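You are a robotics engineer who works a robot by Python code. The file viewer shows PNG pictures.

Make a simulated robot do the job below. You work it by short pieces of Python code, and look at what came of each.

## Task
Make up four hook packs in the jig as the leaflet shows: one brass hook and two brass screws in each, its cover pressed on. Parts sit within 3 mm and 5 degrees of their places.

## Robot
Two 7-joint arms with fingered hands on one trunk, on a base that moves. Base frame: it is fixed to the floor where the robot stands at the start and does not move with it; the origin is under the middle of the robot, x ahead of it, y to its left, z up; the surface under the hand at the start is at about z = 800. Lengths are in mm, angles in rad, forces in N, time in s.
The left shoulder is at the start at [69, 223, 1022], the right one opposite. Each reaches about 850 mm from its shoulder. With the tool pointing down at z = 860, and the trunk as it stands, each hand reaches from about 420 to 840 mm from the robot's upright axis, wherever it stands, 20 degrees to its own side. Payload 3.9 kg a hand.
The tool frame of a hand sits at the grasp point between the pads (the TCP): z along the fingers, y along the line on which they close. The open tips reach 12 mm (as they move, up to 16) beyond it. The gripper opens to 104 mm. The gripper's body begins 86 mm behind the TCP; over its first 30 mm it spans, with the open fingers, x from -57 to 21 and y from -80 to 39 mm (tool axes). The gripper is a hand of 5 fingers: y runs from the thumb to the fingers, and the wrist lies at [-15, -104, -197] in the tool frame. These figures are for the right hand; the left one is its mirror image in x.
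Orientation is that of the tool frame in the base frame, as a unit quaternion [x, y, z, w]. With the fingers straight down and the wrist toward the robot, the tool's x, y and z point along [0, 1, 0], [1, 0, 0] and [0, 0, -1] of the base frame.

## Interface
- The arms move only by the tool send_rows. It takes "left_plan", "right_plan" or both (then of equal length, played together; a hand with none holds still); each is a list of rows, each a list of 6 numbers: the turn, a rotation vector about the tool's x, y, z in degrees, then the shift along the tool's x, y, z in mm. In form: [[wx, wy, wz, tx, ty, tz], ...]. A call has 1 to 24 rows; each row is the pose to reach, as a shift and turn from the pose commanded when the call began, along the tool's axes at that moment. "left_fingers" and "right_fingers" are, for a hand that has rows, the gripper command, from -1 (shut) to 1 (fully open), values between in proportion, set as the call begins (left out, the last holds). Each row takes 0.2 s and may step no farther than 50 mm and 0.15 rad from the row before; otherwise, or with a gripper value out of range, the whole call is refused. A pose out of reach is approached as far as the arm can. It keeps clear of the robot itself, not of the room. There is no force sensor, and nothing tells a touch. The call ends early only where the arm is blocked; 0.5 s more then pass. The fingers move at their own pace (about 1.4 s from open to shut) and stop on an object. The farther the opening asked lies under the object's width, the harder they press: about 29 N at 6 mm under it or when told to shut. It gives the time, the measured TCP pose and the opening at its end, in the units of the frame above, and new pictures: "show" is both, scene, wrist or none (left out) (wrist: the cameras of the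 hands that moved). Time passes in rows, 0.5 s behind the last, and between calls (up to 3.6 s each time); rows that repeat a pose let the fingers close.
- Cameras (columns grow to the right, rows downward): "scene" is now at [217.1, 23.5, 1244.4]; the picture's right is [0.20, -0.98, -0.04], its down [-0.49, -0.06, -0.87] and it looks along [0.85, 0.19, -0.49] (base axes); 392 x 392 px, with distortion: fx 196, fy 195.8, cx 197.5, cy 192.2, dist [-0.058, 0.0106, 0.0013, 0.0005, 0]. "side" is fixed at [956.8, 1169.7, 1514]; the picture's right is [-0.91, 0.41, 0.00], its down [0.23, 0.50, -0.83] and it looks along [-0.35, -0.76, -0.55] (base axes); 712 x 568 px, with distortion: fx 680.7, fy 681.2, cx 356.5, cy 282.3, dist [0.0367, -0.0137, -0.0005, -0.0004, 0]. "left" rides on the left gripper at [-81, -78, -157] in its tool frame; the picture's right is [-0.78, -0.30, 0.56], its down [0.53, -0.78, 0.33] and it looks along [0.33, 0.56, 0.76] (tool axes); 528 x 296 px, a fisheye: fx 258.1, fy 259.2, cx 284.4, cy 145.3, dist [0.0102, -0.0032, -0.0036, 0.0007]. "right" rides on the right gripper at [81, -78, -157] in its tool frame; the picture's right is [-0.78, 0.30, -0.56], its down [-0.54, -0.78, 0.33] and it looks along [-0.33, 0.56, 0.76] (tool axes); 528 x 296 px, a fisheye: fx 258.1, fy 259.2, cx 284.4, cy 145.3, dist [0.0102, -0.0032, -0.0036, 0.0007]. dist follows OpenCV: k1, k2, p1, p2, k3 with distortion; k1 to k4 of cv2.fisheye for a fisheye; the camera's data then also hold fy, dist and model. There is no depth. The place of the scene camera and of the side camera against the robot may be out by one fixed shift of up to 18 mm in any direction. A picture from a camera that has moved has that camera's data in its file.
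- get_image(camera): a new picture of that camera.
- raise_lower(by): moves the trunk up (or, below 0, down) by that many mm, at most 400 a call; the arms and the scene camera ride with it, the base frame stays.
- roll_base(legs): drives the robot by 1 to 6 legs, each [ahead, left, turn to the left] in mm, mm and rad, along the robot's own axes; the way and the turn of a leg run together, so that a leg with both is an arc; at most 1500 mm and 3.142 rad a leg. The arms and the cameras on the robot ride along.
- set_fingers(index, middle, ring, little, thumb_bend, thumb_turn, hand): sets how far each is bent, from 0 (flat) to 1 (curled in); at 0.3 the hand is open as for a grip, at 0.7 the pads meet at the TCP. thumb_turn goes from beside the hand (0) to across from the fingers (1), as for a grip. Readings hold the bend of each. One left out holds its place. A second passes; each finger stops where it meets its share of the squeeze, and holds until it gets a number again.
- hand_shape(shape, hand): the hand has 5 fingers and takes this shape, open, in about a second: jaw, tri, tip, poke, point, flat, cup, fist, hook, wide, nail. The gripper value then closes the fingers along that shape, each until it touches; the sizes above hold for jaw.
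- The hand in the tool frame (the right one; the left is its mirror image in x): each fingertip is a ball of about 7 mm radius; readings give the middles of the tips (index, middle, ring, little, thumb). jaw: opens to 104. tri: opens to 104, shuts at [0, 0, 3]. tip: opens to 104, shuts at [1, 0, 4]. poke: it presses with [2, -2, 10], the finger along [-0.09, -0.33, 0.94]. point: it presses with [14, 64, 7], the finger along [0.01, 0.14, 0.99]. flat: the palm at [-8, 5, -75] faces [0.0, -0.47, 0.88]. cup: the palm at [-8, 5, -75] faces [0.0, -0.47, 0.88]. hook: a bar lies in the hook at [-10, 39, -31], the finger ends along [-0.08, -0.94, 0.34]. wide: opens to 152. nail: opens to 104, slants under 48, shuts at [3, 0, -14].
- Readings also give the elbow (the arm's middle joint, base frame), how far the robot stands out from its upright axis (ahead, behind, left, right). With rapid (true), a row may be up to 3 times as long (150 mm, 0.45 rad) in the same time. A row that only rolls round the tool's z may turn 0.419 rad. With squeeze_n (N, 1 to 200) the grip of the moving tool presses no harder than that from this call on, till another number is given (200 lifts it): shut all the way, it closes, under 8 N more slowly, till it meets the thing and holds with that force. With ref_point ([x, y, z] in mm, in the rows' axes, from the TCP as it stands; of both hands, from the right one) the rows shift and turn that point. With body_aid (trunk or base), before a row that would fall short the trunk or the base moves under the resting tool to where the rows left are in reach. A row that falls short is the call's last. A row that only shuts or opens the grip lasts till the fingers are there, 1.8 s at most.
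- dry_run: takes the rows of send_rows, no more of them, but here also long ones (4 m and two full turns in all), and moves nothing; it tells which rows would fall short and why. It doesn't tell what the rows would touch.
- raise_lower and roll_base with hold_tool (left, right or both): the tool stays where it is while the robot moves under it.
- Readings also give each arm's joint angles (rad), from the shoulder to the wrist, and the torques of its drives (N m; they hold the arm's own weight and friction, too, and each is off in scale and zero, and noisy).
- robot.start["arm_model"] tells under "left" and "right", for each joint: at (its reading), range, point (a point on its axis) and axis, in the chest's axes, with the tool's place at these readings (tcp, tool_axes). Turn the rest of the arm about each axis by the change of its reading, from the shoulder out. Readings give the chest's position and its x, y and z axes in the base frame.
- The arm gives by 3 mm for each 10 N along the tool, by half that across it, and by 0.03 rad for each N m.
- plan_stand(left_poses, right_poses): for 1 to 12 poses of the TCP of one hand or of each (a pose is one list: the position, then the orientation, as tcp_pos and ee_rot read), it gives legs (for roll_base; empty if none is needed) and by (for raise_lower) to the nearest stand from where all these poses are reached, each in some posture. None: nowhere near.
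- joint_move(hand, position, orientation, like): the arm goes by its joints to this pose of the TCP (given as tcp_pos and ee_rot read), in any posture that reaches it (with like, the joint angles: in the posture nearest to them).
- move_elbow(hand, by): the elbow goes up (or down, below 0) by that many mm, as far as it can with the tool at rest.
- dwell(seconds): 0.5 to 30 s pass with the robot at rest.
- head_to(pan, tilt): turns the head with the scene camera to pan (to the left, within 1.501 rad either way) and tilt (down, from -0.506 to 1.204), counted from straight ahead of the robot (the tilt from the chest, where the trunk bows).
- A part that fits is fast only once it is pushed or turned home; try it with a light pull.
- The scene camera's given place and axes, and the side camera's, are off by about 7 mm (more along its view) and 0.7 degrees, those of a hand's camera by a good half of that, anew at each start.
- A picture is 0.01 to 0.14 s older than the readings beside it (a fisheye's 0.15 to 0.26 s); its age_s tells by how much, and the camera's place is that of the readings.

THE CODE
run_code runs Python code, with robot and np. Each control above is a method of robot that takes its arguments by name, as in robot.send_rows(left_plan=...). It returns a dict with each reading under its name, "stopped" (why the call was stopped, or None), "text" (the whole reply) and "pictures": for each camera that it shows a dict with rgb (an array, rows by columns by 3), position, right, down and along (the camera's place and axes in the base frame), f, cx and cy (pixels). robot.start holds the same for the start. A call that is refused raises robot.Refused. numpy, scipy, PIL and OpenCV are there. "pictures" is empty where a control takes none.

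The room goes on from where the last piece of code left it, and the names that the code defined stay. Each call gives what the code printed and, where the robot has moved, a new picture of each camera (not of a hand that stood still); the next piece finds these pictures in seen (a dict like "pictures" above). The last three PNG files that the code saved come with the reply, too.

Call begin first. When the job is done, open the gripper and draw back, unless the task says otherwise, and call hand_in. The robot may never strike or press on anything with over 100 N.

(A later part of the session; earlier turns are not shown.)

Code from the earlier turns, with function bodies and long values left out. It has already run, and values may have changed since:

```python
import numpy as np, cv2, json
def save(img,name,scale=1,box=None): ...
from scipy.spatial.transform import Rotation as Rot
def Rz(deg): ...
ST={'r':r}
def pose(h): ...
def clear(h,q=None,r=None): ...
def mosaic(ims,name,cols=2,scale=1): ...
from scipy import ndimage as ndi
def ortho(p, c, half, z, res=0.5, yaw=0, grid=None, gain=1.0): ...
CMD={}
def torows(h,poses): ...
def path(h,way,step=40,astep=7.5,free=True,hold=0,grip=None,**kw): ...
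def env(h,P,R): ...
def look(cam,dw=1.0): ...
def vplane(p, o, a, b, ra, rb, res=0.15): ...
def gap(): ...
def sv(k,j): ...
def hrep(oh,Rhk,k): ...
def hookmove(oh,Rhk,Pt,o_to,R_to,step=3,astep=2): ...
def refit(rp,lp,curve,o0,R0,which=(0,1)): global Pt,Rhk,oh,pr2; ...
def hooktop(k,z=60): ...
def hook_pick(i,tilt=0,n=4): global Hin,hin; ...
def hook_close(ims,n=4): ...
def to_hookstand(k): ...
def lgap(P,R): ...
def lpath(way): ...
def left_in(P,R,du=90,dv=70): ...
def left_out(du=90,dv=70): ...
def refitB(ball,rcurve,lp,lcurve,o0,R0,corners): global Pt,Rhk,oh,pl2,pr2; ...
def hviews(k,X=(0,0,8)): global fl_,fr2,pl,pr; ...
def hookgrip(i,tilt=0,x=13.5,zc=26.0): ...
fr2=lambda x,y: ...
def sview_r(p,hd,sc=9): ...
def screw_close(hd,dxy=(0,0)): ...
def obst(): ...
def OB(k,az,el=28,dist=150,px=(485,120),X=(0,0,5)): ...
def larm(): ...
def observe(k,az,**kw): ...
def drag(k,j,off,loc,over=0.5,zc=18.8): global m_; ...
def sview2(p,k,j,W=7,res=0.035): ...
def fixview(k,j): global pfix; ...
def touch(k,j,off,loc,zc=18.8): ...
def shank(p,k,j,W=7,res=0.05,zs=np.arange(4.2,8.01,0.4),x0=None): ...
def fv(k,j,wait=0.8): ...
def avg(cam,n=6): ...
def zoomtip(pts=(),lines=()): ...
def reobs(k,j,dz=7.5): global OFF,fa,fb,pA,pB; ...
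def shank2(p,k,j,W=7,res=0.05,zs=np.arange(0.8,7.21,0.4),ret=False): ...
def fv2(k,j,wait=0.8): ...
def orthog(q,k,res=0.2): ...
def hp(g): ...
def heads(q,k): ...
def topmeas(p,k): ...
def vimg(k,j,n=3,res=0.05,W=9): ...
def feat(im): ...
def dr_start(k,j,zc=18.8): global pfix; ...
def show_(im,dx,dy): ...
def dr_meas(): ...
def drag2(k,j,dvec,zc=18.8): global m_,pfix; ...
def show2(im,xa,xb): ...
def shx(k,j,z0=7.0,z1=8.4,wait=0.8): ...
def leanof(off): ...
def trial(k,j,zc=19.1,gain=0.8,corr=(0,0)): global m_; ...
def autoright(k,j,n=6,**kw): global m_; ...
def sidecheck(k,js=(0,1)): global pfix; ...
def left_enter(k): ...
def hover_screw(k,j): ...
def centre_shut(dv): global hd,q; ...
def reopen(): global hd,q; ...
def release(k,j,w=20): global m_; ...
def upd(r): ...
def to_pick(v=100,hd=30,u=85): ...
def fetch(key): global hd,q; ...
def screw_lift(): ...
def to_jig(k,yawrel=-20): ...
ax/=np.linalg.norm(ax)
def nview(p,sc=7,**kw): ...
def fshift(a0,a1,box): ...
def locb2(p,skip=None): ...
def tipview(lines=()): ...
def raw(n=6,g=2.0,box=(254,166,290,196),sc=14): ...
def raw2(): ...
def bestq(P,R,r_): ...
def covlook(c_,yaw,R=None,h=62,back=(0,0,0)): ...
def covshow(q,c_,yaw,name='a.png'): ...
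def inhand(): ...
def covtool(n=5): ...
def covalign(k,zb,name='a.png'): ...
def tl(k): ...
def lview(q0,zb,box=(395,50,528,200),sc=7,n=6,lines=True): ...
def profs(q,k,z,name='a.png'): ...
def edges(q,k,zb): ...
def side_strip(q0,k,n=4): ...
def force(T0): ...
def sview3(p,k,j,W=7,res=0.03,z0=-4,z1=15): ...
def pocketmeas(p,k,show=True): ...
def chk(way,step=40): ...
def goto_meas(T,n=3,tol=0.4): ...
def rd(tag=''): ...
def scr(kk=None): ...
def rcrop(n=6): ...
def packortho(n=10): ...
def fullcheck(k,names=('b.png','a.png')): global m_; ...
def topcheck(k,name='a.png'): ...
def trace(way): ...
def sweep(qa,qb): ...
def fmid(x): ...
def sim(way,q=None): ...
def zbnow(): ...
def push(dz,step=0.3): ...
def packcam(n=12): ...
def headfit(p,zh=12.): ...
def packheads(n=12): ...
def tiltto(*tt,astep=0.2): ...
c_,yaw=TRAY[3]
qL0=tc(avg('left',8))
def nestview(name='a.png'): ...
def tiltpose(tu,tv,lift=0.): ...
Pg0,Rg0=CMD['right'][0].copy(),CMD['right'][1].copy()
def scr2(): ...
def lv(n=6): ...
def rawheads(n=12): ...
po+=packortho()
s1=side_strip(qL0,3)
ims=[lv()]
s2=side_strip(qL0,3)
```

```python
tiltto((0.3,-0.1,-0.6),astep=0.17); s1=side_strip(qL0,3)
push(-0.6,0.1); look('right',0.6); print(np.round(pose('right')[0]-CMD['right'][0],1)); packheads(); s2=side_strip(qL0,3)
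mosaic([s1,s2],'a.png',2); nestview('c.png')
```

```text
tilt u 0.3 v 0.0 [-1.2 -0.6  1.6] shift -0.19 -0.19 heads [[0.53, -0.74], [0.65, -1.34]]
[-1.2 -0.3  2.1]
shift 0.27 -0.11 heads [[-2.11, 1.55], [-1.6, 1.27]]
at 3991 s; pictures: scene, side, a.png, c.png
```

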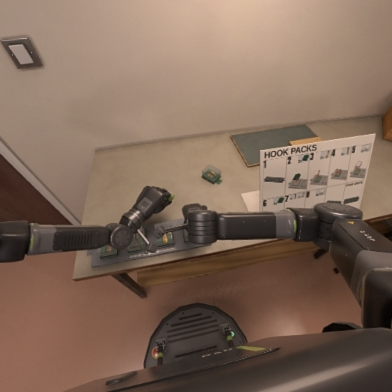

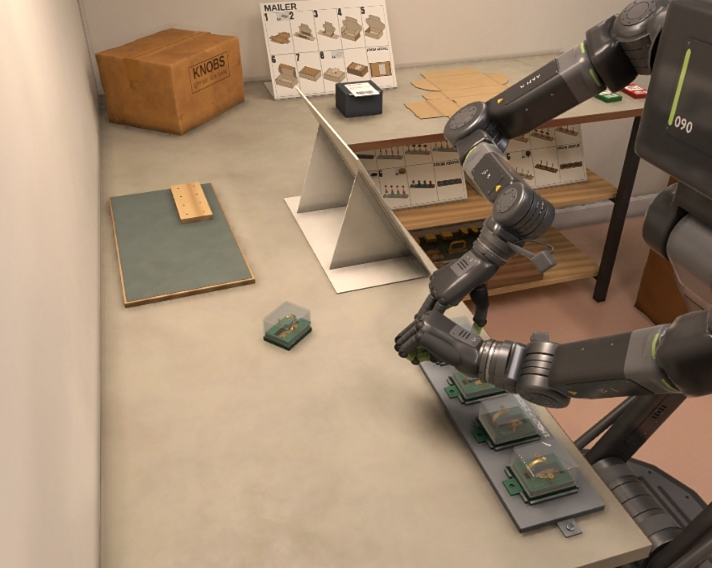

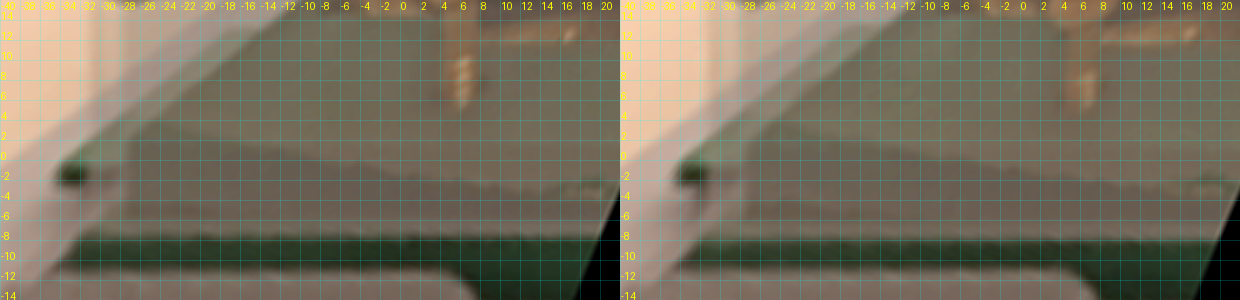

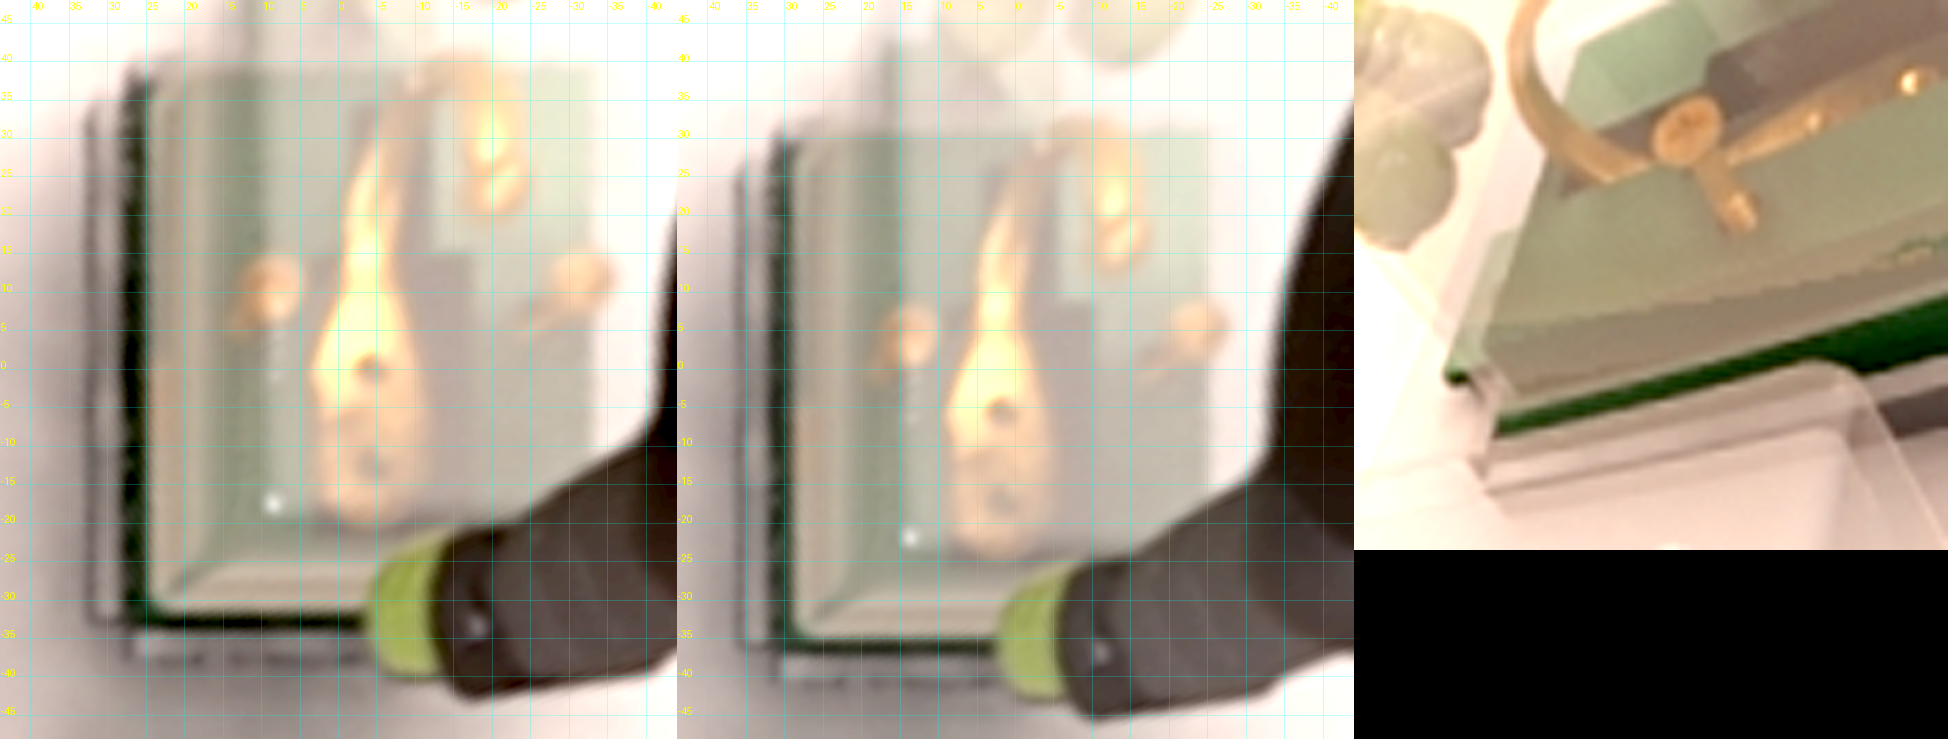

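```python
def prof_r(n=16):
    p=packcam(n); res=0.05
    im=ortho(p,c_,(44,40),c_[2]-13.3,0.1,yaw).astype(float).sum(2); us=44-np.arange(im.shape[0])*0.1; vs=40-np.arange(im.shape[1])*0.1
    out={}
    def pv(u0,u1): return vs,im[(us>=u0)&(us<=u1)].mean(0)
    def pu(v0,v1): return us,im[:,(vs>=v0)&(vs<=v1)].mean(1)
    out['Lf']=pv(8,30); out['Ln']=pv(-28,-6); out['N']=pu(4,23)
    return out,p
def minpos(x,y,lo,hi,s=4):
    ys=ndi.gaussian_filter1d(y,s); m=np.where((x>=lo)&(x<=hi))[0]; i=m[np.argmin(ys[m])]
    a,b,c=ys[i-1],ys[i],ys[i+1]; return float(x[i]+(x[1]-x[0])*0.5*(a-c)/(a-2*b+c+1e-9))
def edgepos(x,y,lo,hi,sg=0,s=3):
    g=np.gradient(ndi.gaussian_filter1d(y,s),x); g=np.abs(g) if sg==0 else g*sg; m=(x>=lo)&(x<=hi); g=g[m]; w=np.clip(g-0.5*g.max(),0,None); return float((w*x[m]).sum()/w.sum())
pr,p=prof_r()
import matplotlib
matplotlib.use('Agg')
import matplotlib.pyplot as plt
fig,ax=plt.subplots(1,2,figsize=(14,5))
for n_ in ('Lf','Ln'): ax[0].plot(*pr[n_])
ax[0].set_xlim(18,40); ax[1].plot(*pr['N']); ax[1].set_xlim(-44,-22); ax[0].grid(); ax[1].grid(); fig.savefig('a.png')
```

```text
Traceback (most recent call last):
  File "code445", line 15, in <module>
    import matplotlib
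ModuleNotFoundError: No module named 'matplotlib'
at 3991 s; pictures: none, as the robot has not moved
```

```python
def plot(curves,xr,W=700,H=350):
    im=np.full((H,W,3),255,np.uint8); cols=[(200,0,0),(0,0,200),(0,150,0),(200,120,0),(120,0,160)]
    ys=np.concatenate([y[(x>=xr[0])&(x<=xr[1])] for x,y in curves]); lo,hi=ys.min(),ys.max()
    for t_ in range(int(np.ceil(xr[0])),int(xr[1])+1):
        X=int((t_-xr[0])/(xr[1]-xr[0])*W); cv2.line(im,(X,0),(X,H),(225,225,225),1)
        if t_%2==0: cv2.putText(im,str(t_),(X-8,12),cv2.FONT_HERSHEY_SIMPLEX,0.35,(0,0,0),1)
    for (x,y),c in zip(curves,cols):
        m=(x>=xr[0])&(x<=xr[1]); pts=np.c_[(x[m]-xr[0])/(xr[1]-xr[0])*W,H-10-(y[m]-lo)/(hi-lo)*(H-30)].astype(np.int32); cv2.polylines(im,[pts],False,c,1,cv2.LINE_AA)
    return im
def prof_l(n=16):
    q=dict(qL0); q['rgb']=avg('left',n)['rgb']
    im=vplane(q,c_+Rz(yaw)@[0,26.4,0],-Rz(yaw)[:,0],np.array([0,0,1.]),(-40,22),(-22,16),0.1).astype(float)
    xs=-40+np.arange(im.shape[1])*0.1; zs=16-np.arange(im.shape[0])*0.1
    return xs,zs,im
xs,zs,iml=prof_l(); print(iml.shape); g_=iml.sum(2)
cur=[(zs,g_[:,(xs>=a)&(xs<=b)].mean(1)) for a,b in ((-28,-18),(-6,4),(10,16),(-36,-33.5))]
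mosaic([plot([pr['Lf'],pr['Ln']],(18,40)),plot([pr['N']],(-44,-22)),plot(cur,(-22,6)),cv2.resize(np.clip(iml*1.6,0,255).astype(np.uint8),(700,350))],'a.png',2)
```

```text
(380, 620, 3)
at 3991 s; pictures: a.png
```

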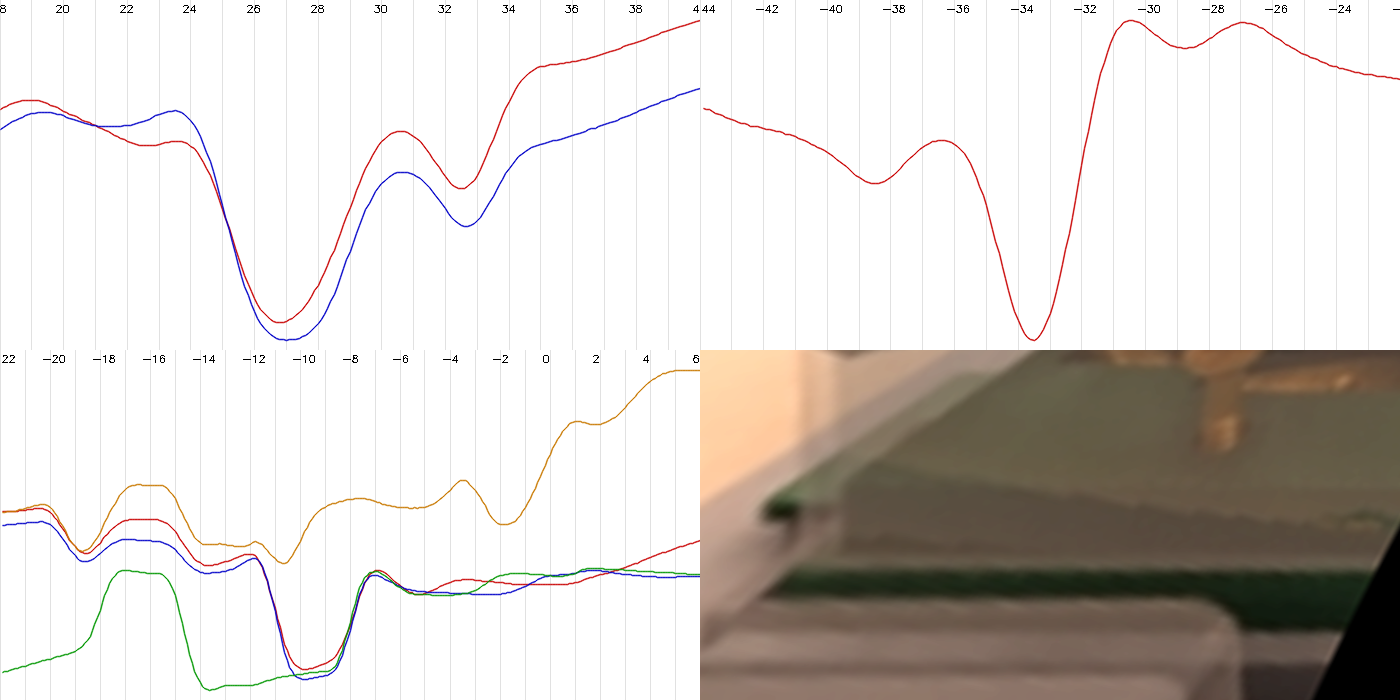

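```python
def fine(tag='',n=14,heads=True):
    pr,p=prof_r(n)
    nf=minpos(*pr['Lf'],31,35.5); nn=minpos(*pr['Ln'],31,35.5); cf=edgepos(*pr['Lf'],23.5,26.7,-1); cn=edgepos(*pr['Ln'],23.5,26.7,-1)
    uN=minpos(*pr['N'],-41,-36.8); cN=edgepos(*pr['N'],-33.5,-30,1)
    xs,zs,iml=prof_l(n); g_=iml.sum(2); col=lambda a,b:(zs,g_[:,(xs>=a)&(xs<=b)].mean(1))
    ref=minpos(*col(-28,0),-20,-17.5)+18.65
    zf,zn=[edgepos(*col(a,b),-9.6,1,1)-ref for a,b in ((-28,-18),(8,16))]
    h_=headfit(p) if heads else np.zeros((2,2))
    o=dict(gv=(nf+nn-cf-cn)/2,yaw=np.degrees(((nf-cf)-(nn-cn))/36),gu=cN-uN,cv=(cf+cn)/2,cu=cN,zf=zf,zn=zn,h=h_)
    d=Rz(yaw).T@(CMD['right'][0]-Pg0)
    print('%s cmd(%.2f %.2f %.2f) gv %.2f gu %.2f yaw %.2f | cover v %.2f u %.2f | rim far %.2f near %.2f ref %.2f | heads'%(tag,*d,o['gv'],o['gu'],o['yaw'],o['cv'],o['cu'],zf,zn,ref),np.round(h_,2).tolist())
    return o
def nudge(du=0,dv=0,dz=0,step=0.15,dw=0.5):
    d=Rz(yaw)@np.array([du,dv,dz],float); n_=max(1,int(np.ceil(np.linalg.norm(d)/step))); P_,R_=CMD['right']; ps=[(P_+d*(i+1)/n_,R_) for i in range(n_)]
    while ps:
        ch,ps=ps[:24],ps[24:]; r_=upd(robot.send_rows(right_plan=torows('right',ch))); CMD['right']=[ch[-1][0].copy(),R_.copy()]
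        assert not r_['stopped']
    if dw: upd(robot.dwell(seconds=dw))
fine('now'); fine('now')
for i in range(7):
    nudge(dz=0.35); fine('up')
```

```text
now cmd(0.17 -0.06 -0.98) gv 7.35 gu 6.42 yaw -0.40 | cover v 25.20 u -32.10 | rim far -8.04 near -8.14 ref 0.16 | heads [[-1.92, 1.44], [-1.28, 1.27]]
now cmd(0.17 -0.06 -0.98) gv 7.35 gu 6.41 yaw -0.43 | cover v 25.20 u -32.10 | rim far -8.03 near -8.14 ref 0.16 | heads [[-1.88, 1.49], [-1.26, 1.26]]
up cmd(0.17 -0.06 -0.63) gv 7.47 gu 6.54 yaw -0.10 | cover v 25.06 u -31.96 | rim far -7.80 near -8.08 ref 0.11 | heads [[-1.84, 1.37], [-1.36, 0.98]]
up cmd(0.17 -0.06 -0.28) gv 7.46 gu 6.57 yaw -0.03 | cover v 25.06 u -31.95 | rim far -7.79 near -8.08 ref 0.11 | heads [[-1.86, 1.39], [-1.36, 0.96]]
up cmd(0.17 -0.06 0.07) gv 7.45 gu 6.58 yaw -0.12 | cover v 25.08 u -31.95 | rim far -7.80 near -8.10 ref 0.09 | heads [[-2.03, 1.47], [-1.44, 0.96]]
up cmd(0.17 -0.06 0.42) gv 7.45 gu 6.58 yaw -0.09 | cover v 25.07 u -31.95 | rim far -7.79 near -8.09 ref 0.09 | heads [[-1.88, 1.37], [-1.32, 1.04]]
up cmd(0.17 -0.06 0.77) gv 7.48 gu 6.76 yaw -0.79 | cover v 24.91 u -31.92 | rim far -7.35 near -7.18 ref 0.19 | heads [[-1.73, 0.89], [-1.33, 0.82]]
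up cmd(0.17 -0.06 1.12) gv 8.03 gu 6.69 yaw -0.50 | cover v 25.14 u -31.82 | rim far -6.73 near -6.73 ref 0.12 | heads [[-1.47, 1.08], [-1.48, 1.01]]
up cmd(0.17 -0.06 1.47) gv 8.04 gu 6.79 yaw -0.39 | cover v 25.05 u -31.83 | rim far -6.25 near -6.28 ref 0.07 | heads [[-1.6, 1.1], [-1.22, 1.0]]
at 4000 s; pictures: scene, side
```

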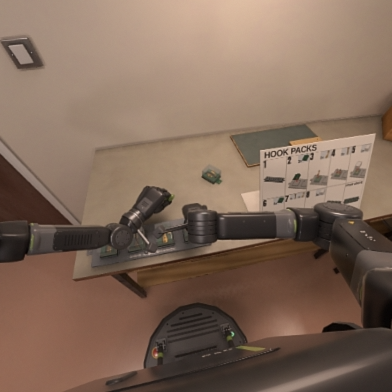

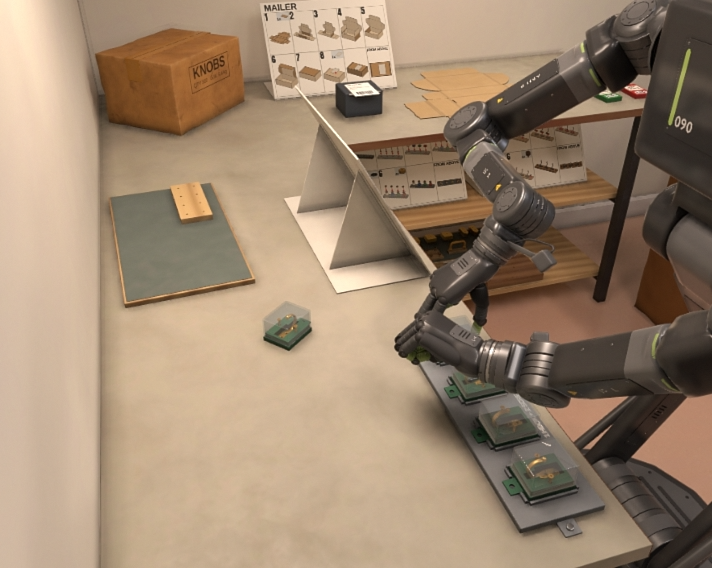

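```python
for dv in (0.4,0.4,0.4,0.4,-0.8,-0.8,-0.4,-0.4,-0.4,-0.4,0.8,0.8):
    nudge(dv=dv); fine('v',n=10,heads=False)
```

```text
v cmd(0.17 0.34 1.47) gv 7.87 gu 6.74 yaw -0.18 | cover v 25.20 u -31.82 | rim far -6.23 near -6.39 ref 0.12 | heads [[0.0, 0.0], [0.0, 0.0]]
v cmd(0.17 0.74 1.47) gv 7.63 gu 6.96 yaw 0.24 | cover v 25.04 u -31.78 | rim far -6.61 near -7.01 ref 0.18 | heads [[0.0, 0.0], [0.0, 0.0]]
v cmd(0.17 1.14 1.47) gv 7.22 gu 6.87 yaw -0.53 | cover v 24.66 u -31.99 | rim far -7.10 near -6.99 ref 0.13 | heads [[0.0, 0.0], [0.0, 0.0]]
v cmd(0.17 1.54 1.47) gv 7.19 gu 6.80 yaw -0.69 | cover v 24.61 u -32.00 | rim far -7.38 near -7.24 ref 0.16 | heads [[0.0, 0.0], [0.0, 0.0]]
v cmd(0.17 0.74 1.47) gv 6.86 gu 6.77 yaw -0.55 | cover v 24.81 u -32.03 | rim far -7.47 near -7.48 ref 0.19 | heads [[0.0, 0.0], [0.0, 0.0]]
v cmd(0.17 -0.06 1.47) gv 7.97 gu 6.68 yaw -0.16 | cover v 25.03 u -31.86 | rim far -6.38 near -6.52 ref 0.23 | heads [[0.0, 0.0], [0.0, 0.0]]
v cmd(0.17 -0.46 1.47) gv 8.00 gu 6.66 yaw -0.17 | cover v 25.01 u -31.86 | rim far -6.36 near -6.49 ref 0.16 | heads [[0.0, 0.0], [0.0, 0.0]]
v cmd(0.17 -0.86 1.47) gv 8.41 gu 6.66 yaw -0.07 | cover v 25.11 u -31.80 | rim far -6.05 near -6.20 ref 0.28 | heads [[0.0, 0.0], [0.0, 0.0]]
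v cmd(0.17 -1.26 1.47) gv 8.44 gu 6.68 yaw -0.10 | cover v 25.11 u -31.81 | rim far -6.01 near -6.15 ref 0.25 | heads [[0.0, 0.0], [0.0, 0.0]]
v cmd(0.17 -1.66 1.47) gv 8.54 gu 6.67 yaw -0.00 | cover v 25.32 u -31.76 | rim far -5.81 near -5.99 ref 0.41 | heads [[0.0, 0.0], [0.0, 0.0]]
v cmd(0.17 -0.86 1.47) gv 8.44 gu 6.65 yaw -0.16 | cover v 25.24 u -31.81 | rim far -6.02 near -6.16 ref 0.11 | heads [[0.0, 0.0], [0.0, 0.0]]
v cmd(0.17 -0.06 1.47) gv 8.39 gu 6.66 yaw -0.12 | cover v 25.18 u -31.83 | rim far -6.13 near -6.26 ref 0.14 | heads [[0.0, 0.0], [0.0, 0.0]]
at 4017 s; pictures: scene, side
```

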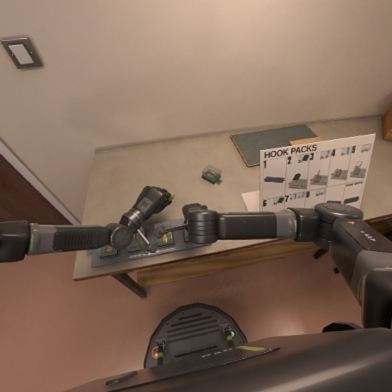

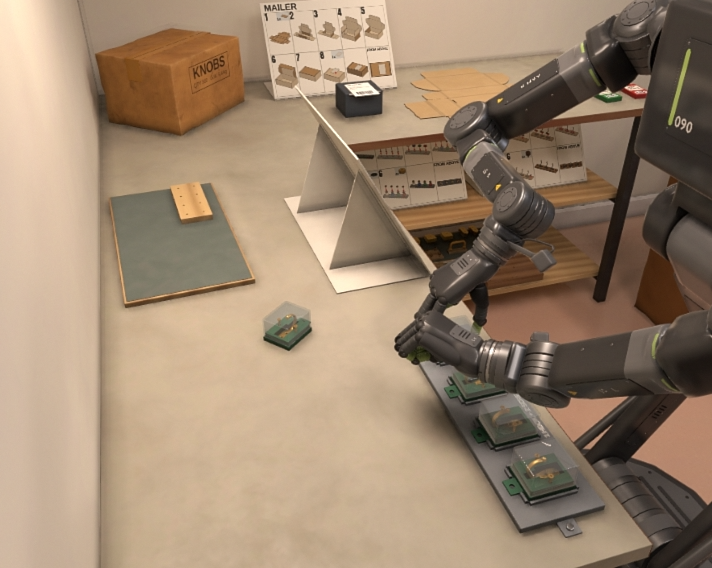

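```python
OFF=np.array([0.17,-0.1,0.])
def tp2(tu,tv,lift):
    P,R=tiltpose(tu,tv,lift); return P+Rz(yaw)@OFF,R
def tilt2(*tt,astep=0.3,step=0.4,dw=0.6):
    path('right',[tp2(*t_) for t_ in tt],step=step,astep=astep,free=False); upd(robot.dwell(seconds=dw))
    w=np.degrees(Rz(yaw).T@Rot.from_matrix(pose('right')[1]@Rg0.T).as_rotvec()); print('tilt u %.1f v %.1f'%(w[1],-w[0]),end=' '); return rawheads()
tilt2((0.3,-0.1,5.5)); fine('air')
tilt2((11,-10,5.5),astep=0.6,step=0.8)
tilt2((14,-13,5.5),astep=0.5,step=0.8)
h_=tilt2((16,-15,5.5),astep=0.5,step=0.8)
if h_[0,1]>0 or h_[1,1]>0 or h_[:,0].min()<-0.4: h_=tilt2((18,-17,5.5),astep=0.5,step=0.8)
mosaic(packortho(),'b.png',2); save(lv(),'a.png')
```

```text
tilt u 0.3 v 0.2 raw [[-2.38, 1.92], [-1.66, 1.31]]
air cmd(0.34 -0.16 5.72) gv 12.49 gu 7.64 yaw -4.97 | cover v 25.26 u -31.88 | rim far -2.58 near -2.69 ref 0.12 | heads [[-2.34, 1.97], [-1.64, 1.31]]
tilt u 10.8 v -10.0 raw [[0.28, 1.65], [0.62, -1.41]]
tilt u 13.9 v -13.3 raw [[0.32, 1.66], [0.6, -1.42]]
tilt u 15.9 v -15.0 raw [[0.21, 1.48], [0.74, -1.49]]
tilt u 17.6 v -16.8 raw [[0.2, 1.42], [0.72, -1.56]]
at 4033 s; pictures: scene, right, side, b.png, a.png
```

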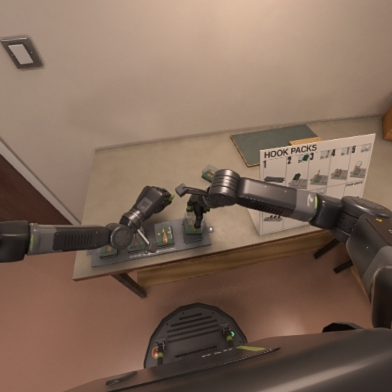

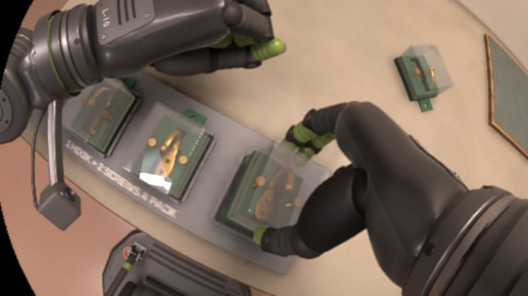

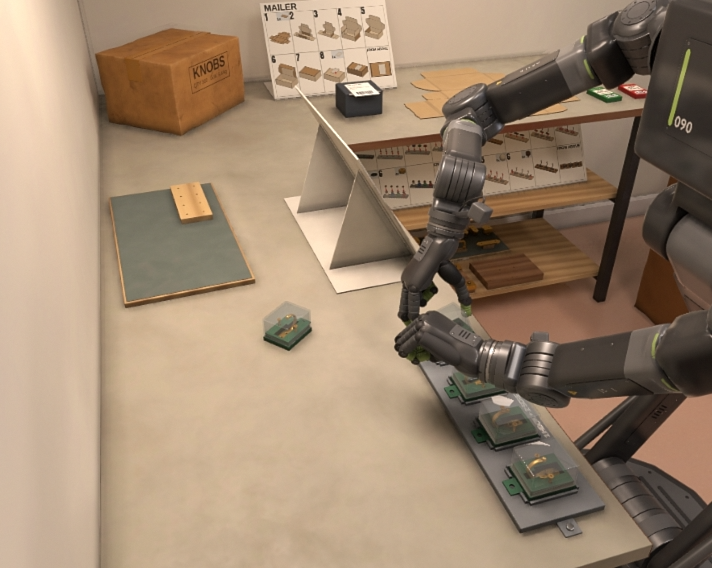

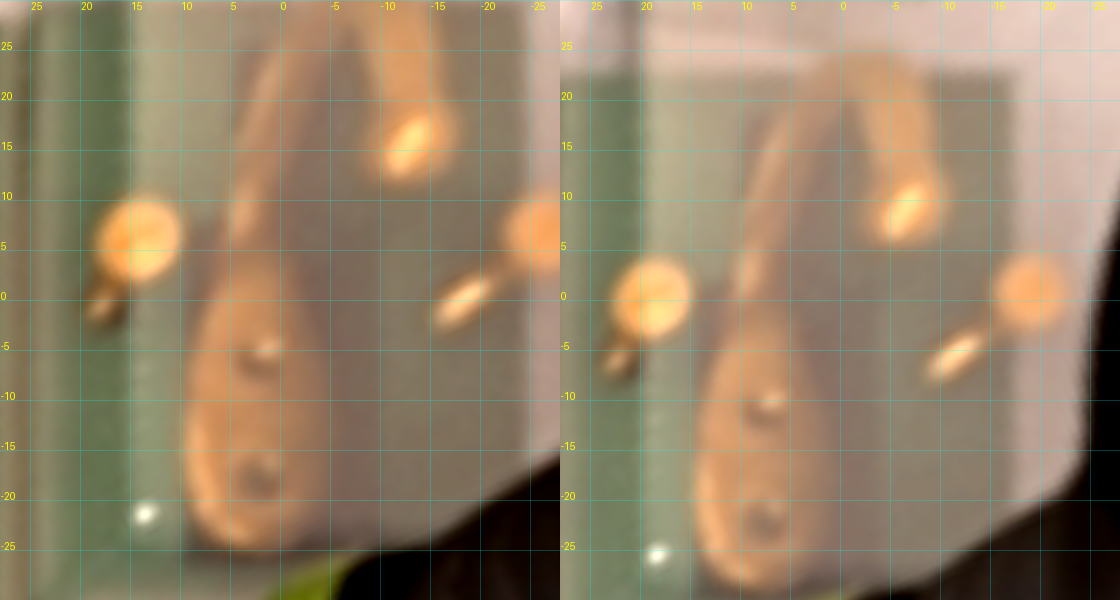

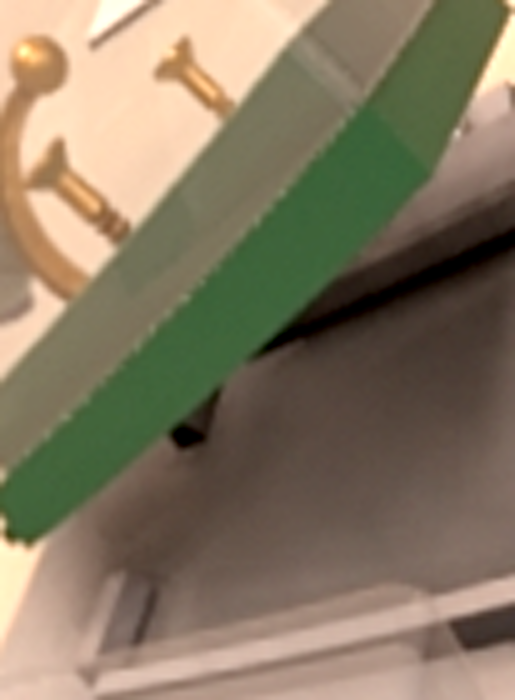

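```python
chk([tp2(10,-17,5.5),tp2(3,-17,5.5)],step=5)
for tu in (12,7,3):
    h_=tilt2((tu,-17,5.5),astep=0.5,step=0.8)
    if h_[0,1]<0: break
print(clear('right'),env('right',*pose('right')))
mosaic(packortho(),'b.png',2); save(lv(),'a.png')
```

```text
path clear/env [245. 165. 169. 112. 429.  37.] ikerr 0.000
tilt u 12.0 v -17.2 raw [[0.3, -0.93], [0.74, -1.42]]
[248. 173. 173.] [113. 431.  38.]
at 4036 s; pictures: scene, right, side, b.png, a.png
```

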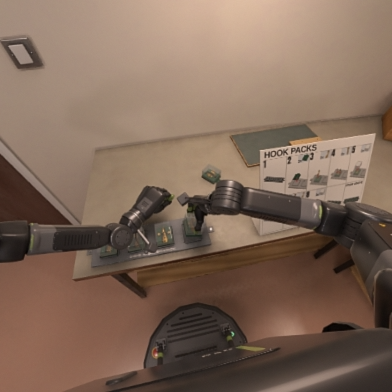

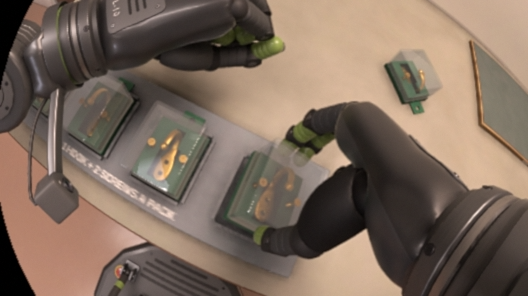

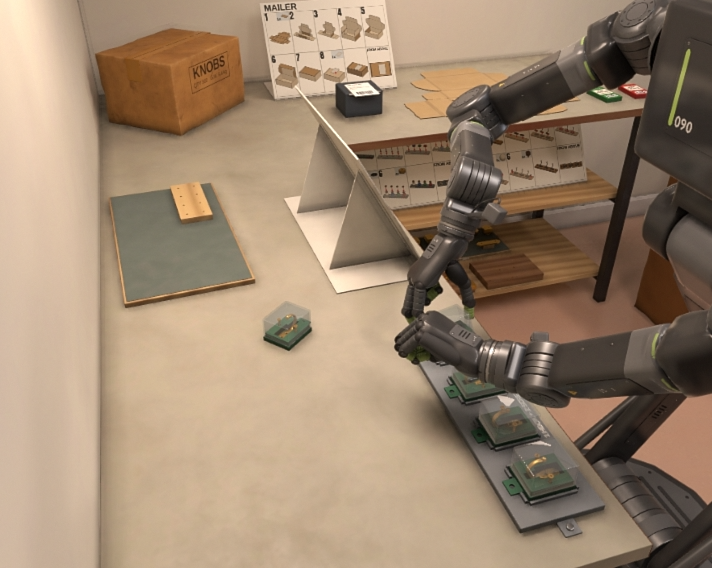

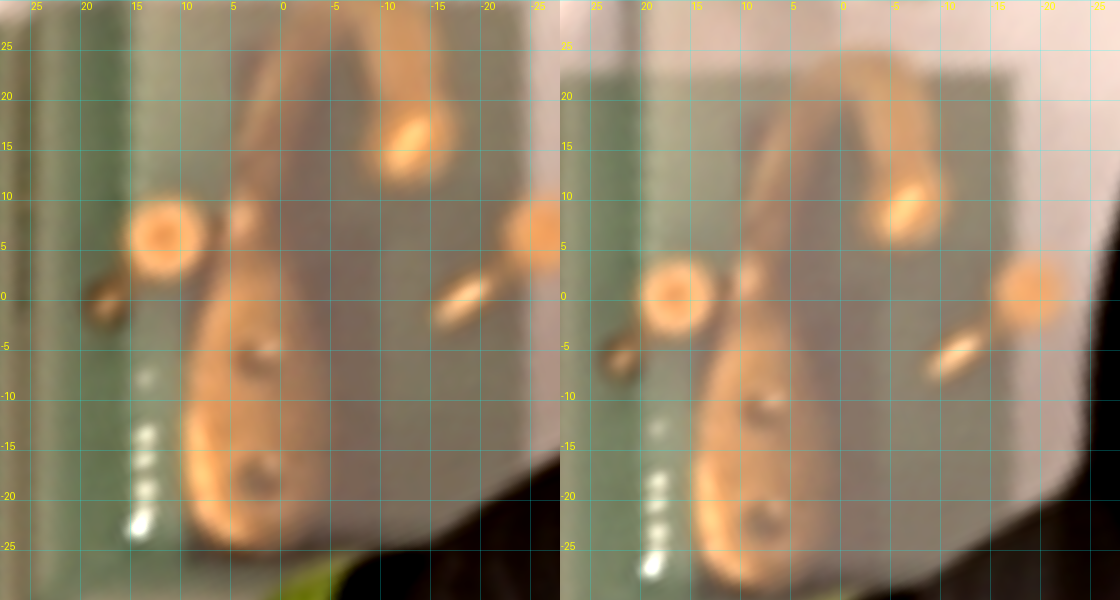

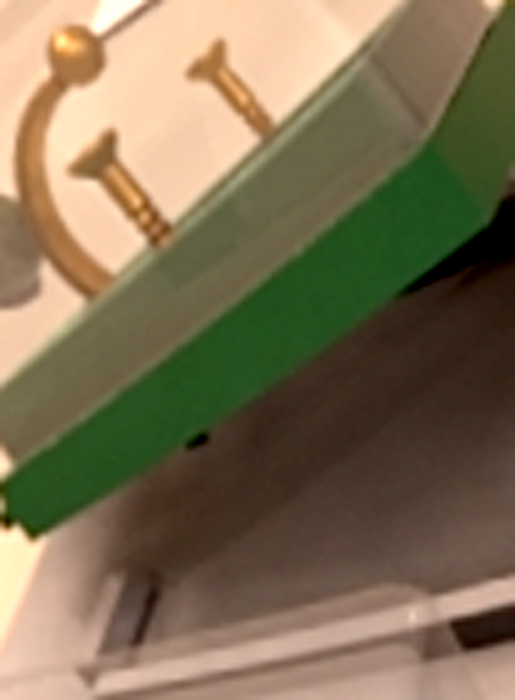

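```python
OFF=np.array([0.17,0.1,0.])
tilt2((12,-12,5.5),(6,-5,5.5),astep=0.5,step=0.8)
tilt2((1.5,-1.0,5.0),astep=0.3)
tilt2((0.3,-0.1,4.2),astep=0.2); fine('air')
for i in range(7):
    nudge(dz=-0.45,step=0.1); o=fine('dn')
    if o['h'][:,0].min()<-0.8: break
```

```text
tilt u 6.0 v -5.2 raw [[0.57, -0.95], [0.64, -1.54]]
tilt u 1.4 v -1.1 raw [[0.63, -0.69], [0.32, -1.3]]
tilt u 0.3 v -0.2 raw [[0.33, -0.9], [0.76, -1.51]]
air cmd(0.34 0.04 4.42) gv 8.49 gu 7.08 yaw -0.46 | cover v 25.00 u -31.91 | rim far -3.27 near -3.17 ref 0.15 | heads [[0.29, -0.86], [0.74, -1.51]]
dn cmd(0.34 0.04 3.97) gv 7.88 gu 8.02 yaw -0.52 | cover v 25.11 u -31.96 | rim far -4.90 near -4.74 ref 0.15 | heads [[0.2, -0.46], [0.74, -1.46]]
dn cmd(0.34 0.04 3.52) gv 7.11 gu 8.25 yaw 0.66 | cover v 25.87 u -31.78 | rim far -4.89 near -5.41 ref 0.16 | heads [[0.45, 0.0], [0.19, -0.73]]
dn cmd(0.34 0.04 3.07) gv 8.13 gu 7.65 yaw -0.04 | cover v 25.33 u -31.97 | rim far -4.55 near -4.63 ref 0.13 | heads [[0.22, -0.44], [0.4, -1.2]]
dn cmd(0.34 0.04 2.62) gv 7.66 gu 7.32 yaw -0.19 | cover v 25.36 u -32.03 | rim far -5.18 near -5.23 ref 0.14 | heads [[0.15, -0.34], [0.43, -1.23]]
dn cmd(0.34 0.04 2.17) gv 7.72 gu 7.43 yaw -0.12 | cover v 25.36 u -32.03 | rim far -5.07 near -5.15 ref 0.13 | heads [[0.05, -0.39], [0.41, -1.2]]
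dn cmd(0.34 0.04 1.72) gv 7.52 gu 7.49 yaw 0.15 | cover v 25.55 u -31.97 | rim far -5.16 near -5.36 ref 0.15 | heads [[0.21, -0.16], [0.38, -1.07]]
dn cmd(0.34 0.04 1.27) gv 6.99 gu 7.10 yaw 0.11 | cover v 25.45 u -31.95 | rim far -6.58 near -6.75 ref 0.13 | heads [[0.22, -0.23], [0.43, -1.16]]
at 4063 s; pictures: scene, right, side
```

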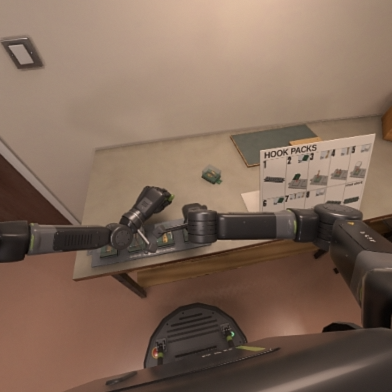

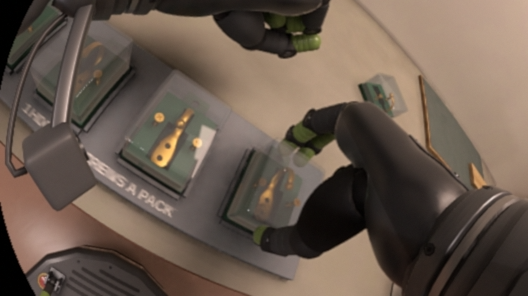

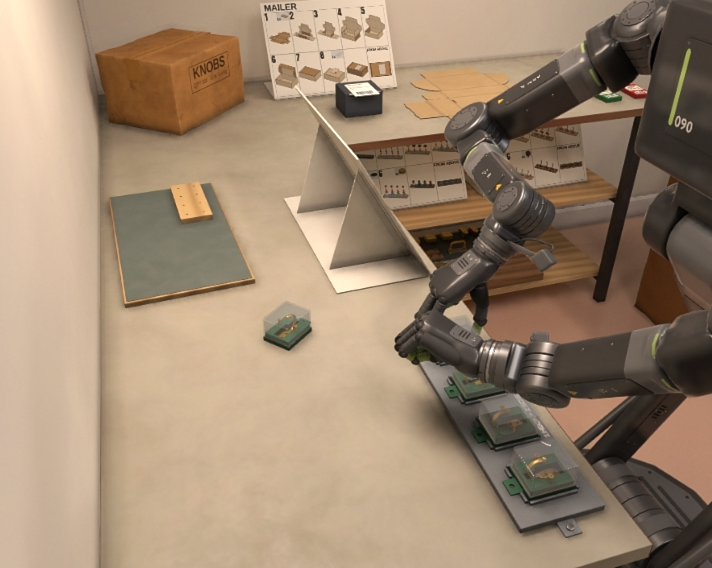

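```python
def est(o):
    r=(o['zf']+o['zn'])/2+8.0; h=(r+0.65*(7.45-o['gv']))/(1-0.65*0.29); dv=7.45-o['gv']+0.29*h; du=o['gu']-6.55-0.25*h
    print('      h %.2f dv %.2f du %.2f pitch %.2f'%(h,dv,du,np.degrees((o['zn']-o['zf']+0.1)/35))); return h,dv,du
est(o)
nudge(dv=-0.5,step=0.1); o=fine('v'); est(o)
nudge(dz=-0.4,step=0.1); o=fine('dn'); est(o)
nudge(dz=-0.4,step=0.1); o=fine('dn'); est(o)
```

```text
h 2.02 dv 1.05 du 0.04 pitch -0.11
v cmd(0.34 -0.46 1.27) gv 7.73 gu 7.07 yaw 0.24 | cover v 25.48 u -31.88 | rim far -5.95 near -6.17 ref 0.20 | heads [[0.35, -0.16], [0.49, -1.15]]
      h 2.16 dv 0.34 du -0.02 pitch -0.20
dn cmd(0.34 -0.46 0.87) gv 7.82 gu 7.02 yaw 0.15 | cover v 25.42 u -31.92 | rim far -5.96 near -6.14 ref 0.16 | heads [[0.25, -0.11], [0.47, -1.22]]
      h 2.10 dv 0.24 du -0.05 pitch -0.14
dn cmd(0.34 -0.46 0.47) gv 7.82 gu 6.67 yaw -0.29 | cover v 24.79 u -31.92 | rim far -6.79 near -6.85 ref 0.15 | heads [[0.17, -1.12], [0.42, -1.7]]
      h 1.16 dv -0.04 du -0.17 pitch 0.06
at 4068 s; pictures: scene, side
```

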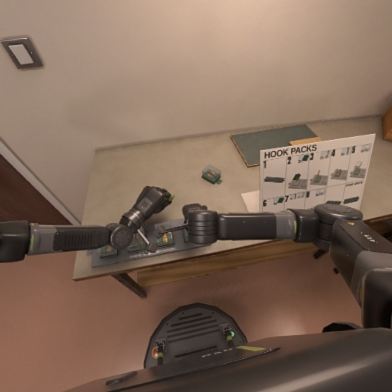

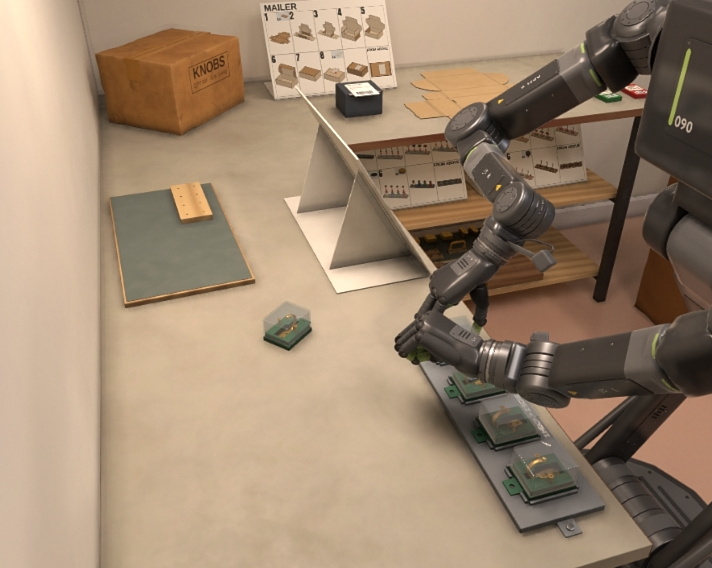

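```python
for i in range(6):
    nudge(dz=-0.25,step=0.07); o=fine('dn'); h,dv,du=est(o)
    if o['h'][:,0].min()<-0.8 or h<0.2: break
```

```text
dn cmd(0.34 -0.46 0.22) gv 8.45 gu 6.64 yaw -0.14 | cover v 24.84 u -31.88 | rim far -6.21 near -6.32 ref 0.16 | heads [[0.3, -1.31], [0.46, -1.63]]
      h 1.34 dv -0.61 du -0.25 pitch -0.03
dn cmd(0.34 -0.46 -0.03) gv 8.12 gu 6.48 yaw -0.21 | cover v 24.92 u -32.00 | rim far -6.77 near -7.03 ref 0.08 | heads [[0.18, -0.6], [-1.36, -1.76]]
      h 0.82 dv -0.43 du -0.27 pitch -0.26
at 4071 s; pictures: scene, side
```

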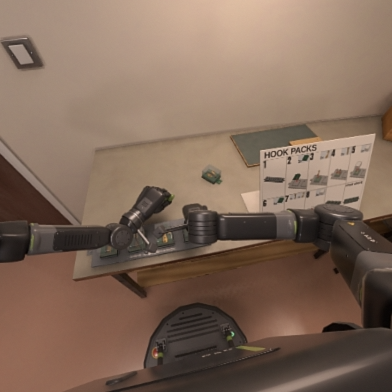

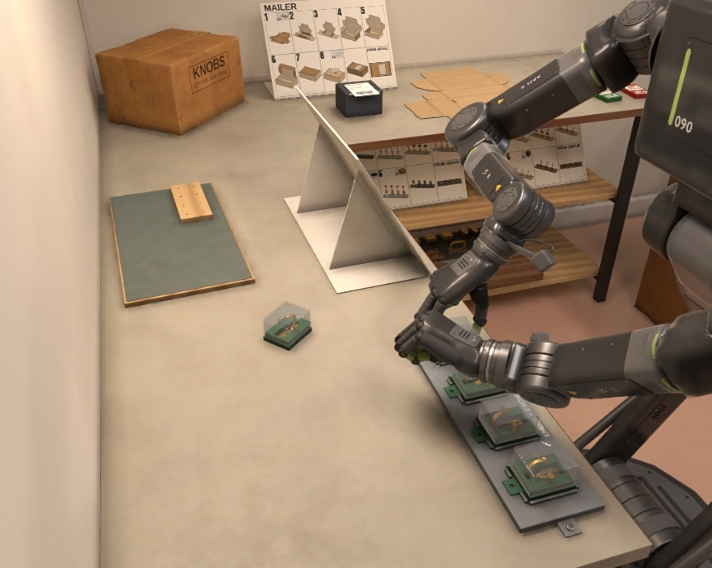

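```python
nudge(dv=0.45,dz=0.9,step=0.4); o=fine('up',n=10); est(o)
for du in (0.8,0.8,-0.8,-0.8,-0.8,-0.8,-0.8,0.8,0.8):
    nudge(du=du,step=0.4); o=fine('u',n=10); est(o)
```

```text
up cmd(0.34 -0.01 0.87) gv 8.06 gu 6.59 yaw -0.16 | cover v 24.82 u -32.02 | rim far -6.22 near -6.56 ref 0.10 | heads [[0.09, -0.38], [-1.37, -1.8]]
      h 1.50 dv -0.17 du -0.34 pitch -0.40
u cmd(1.14 -0.01 0.87) gv 7.23 gu 8.05 yaw 0.58 | cover v 25.46 u -31.83 | rim far -6.77 near -7.41 ref 0.12 | heads [[0.23, -0.17], [-1.89, -1.12]]
      h 1.30 dv 0.60 du 1.17 pitch -0.89
u cmd(1.94 -0.01 0.87) gv 7.61 gu 6.57 yaw -0.16 | cover v 25.10 u -32.08 | rim far -7.00 near -7.19 ref 0.14 | heads [[0.23, -0.15], [-1.61, -1.46]]
      h 0.98 dv 0.12 du -0.22 pitch -0.16
u cmd(1.14 -0.01 0.87) gv 7.98 gu 7.00 yaw -0.08 | cover v 25.08 u -32.06 | rim far -6.10 near -6.33 ref 0.09 | heads [[-1.75, -0.24], [-1.57, -1.5]]
      h 1.78 dv -0.02 du 0.01 pitch -0.21
u cmd(0.34 -0.01 0.87) gv 8.03 gu 7.03 yaw -0.06 | cover v 25.06 u -32.06 | rim far -6.03 near -6.30 ref 0.12 | heads [[-1.74, -0.09], [-1.54, -1.45]]
      h 1.79 dv -0.06 du 0.03 pitch -0.28
u cmd(-0.46 -0.01 0.87) gv 7.44 gu 6.62 yaw -0.03 | cover v 25.17 u -31.81 | rim far -6.63 near -7.07 ref 0.15 | heads [[-1.65, -0.08], [-1.44, -1.3]]
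      h 1.43 dv 0.42 du -0.29 pitch -0.55
u cmd(-1.26 -0.01 0.87) gv 7.46 gu 6.61 yaw -0.02 | cover v 25.16 u -31.82 | rim far -6.63 near -7.10 ref 0.22 | heads [[-1.67, -0.01], [-1.36, -1.45]]
      h 1.39 dv 0.39 du -0.29 pitch -0.62
u cmd(-2.06 -0.01 0.87) gv 7.52 gu 6.61 yaw 0.16 | cover v 25.21 u -31.35 | rim far -6.23 near -6.87 ref 0.10 | heads [[-1.4, -0.12], [-0.66, -1.39]]
      h 1.74 dv 0.44 du -0.37 pitch -0.89
u cmd(-1.26 -0.01 0.87) gv 7.43 gu 6.64 yaw 0.21 | cover v 25.21 u -31.32 | rim far -6.38 near -7.02 ref 0.25 | heads [[-1.28, -0.09], [-0.69, -1.42]]
      h 1.62 dv 0.49 du -0.32 pitch -0.89
u cmd(-0.46 -0.01 0.87) gv 7.28 gu 6.77 yaw -0.02 | cover v 25.18 u -31.42 | rim far -6.75 near -7.24 ref 0.13 | heads [[-1.47, -0.11], [-0.75, -1.49]]
      h 1.38 dv 0.57 du -0.13 pitch -0.65
at 4085 s; pictures: scene, side
```

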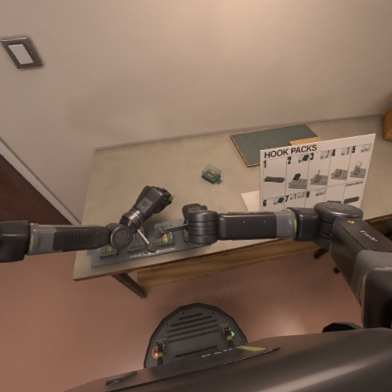

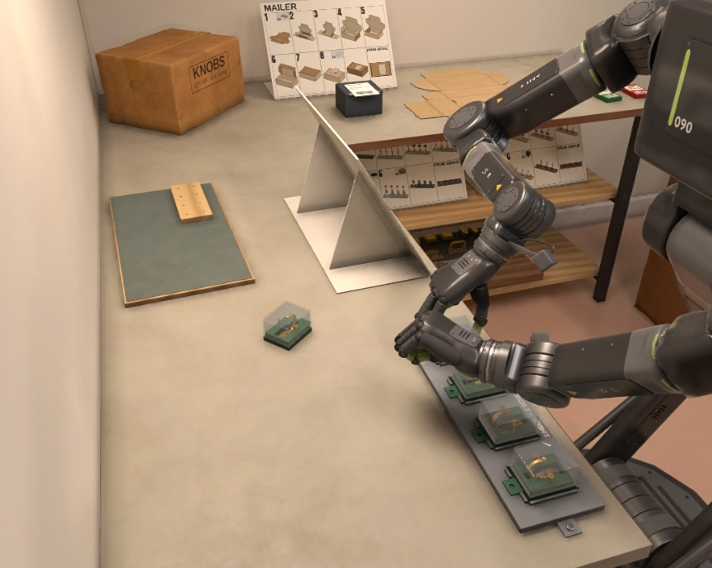

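```python
OFF=np.array([0.45,-0.1,0.])
tilt2((1.5,-1.5,0.3),(4,-4,-0.3),astep=0.3)
h_=tilt2((12,-10,0.2),astep=0.5,step=0.8)
if h_[:,0].min()<-0.5: h_=tilt2((16,-11,0.6),astep=0.5,step=0.8)
if h_[:,1].max()>0.4: h_=tilt2((12,-17,0.6),astep=0.5,step=0.8)
mosaic(packortho(),'b.png',2); save(lv(),'a.png')
```

```text
tilt u 4.0 v -3.8 raw [[-1.2, -0.12], [-1.41, -0.78]]
tilt u 11.9 v -9.9 raw [[0.71, -0.87], [0.83, -1.15]]
at 4094 s; pictures: scene, right, side, b.png, a.png
```

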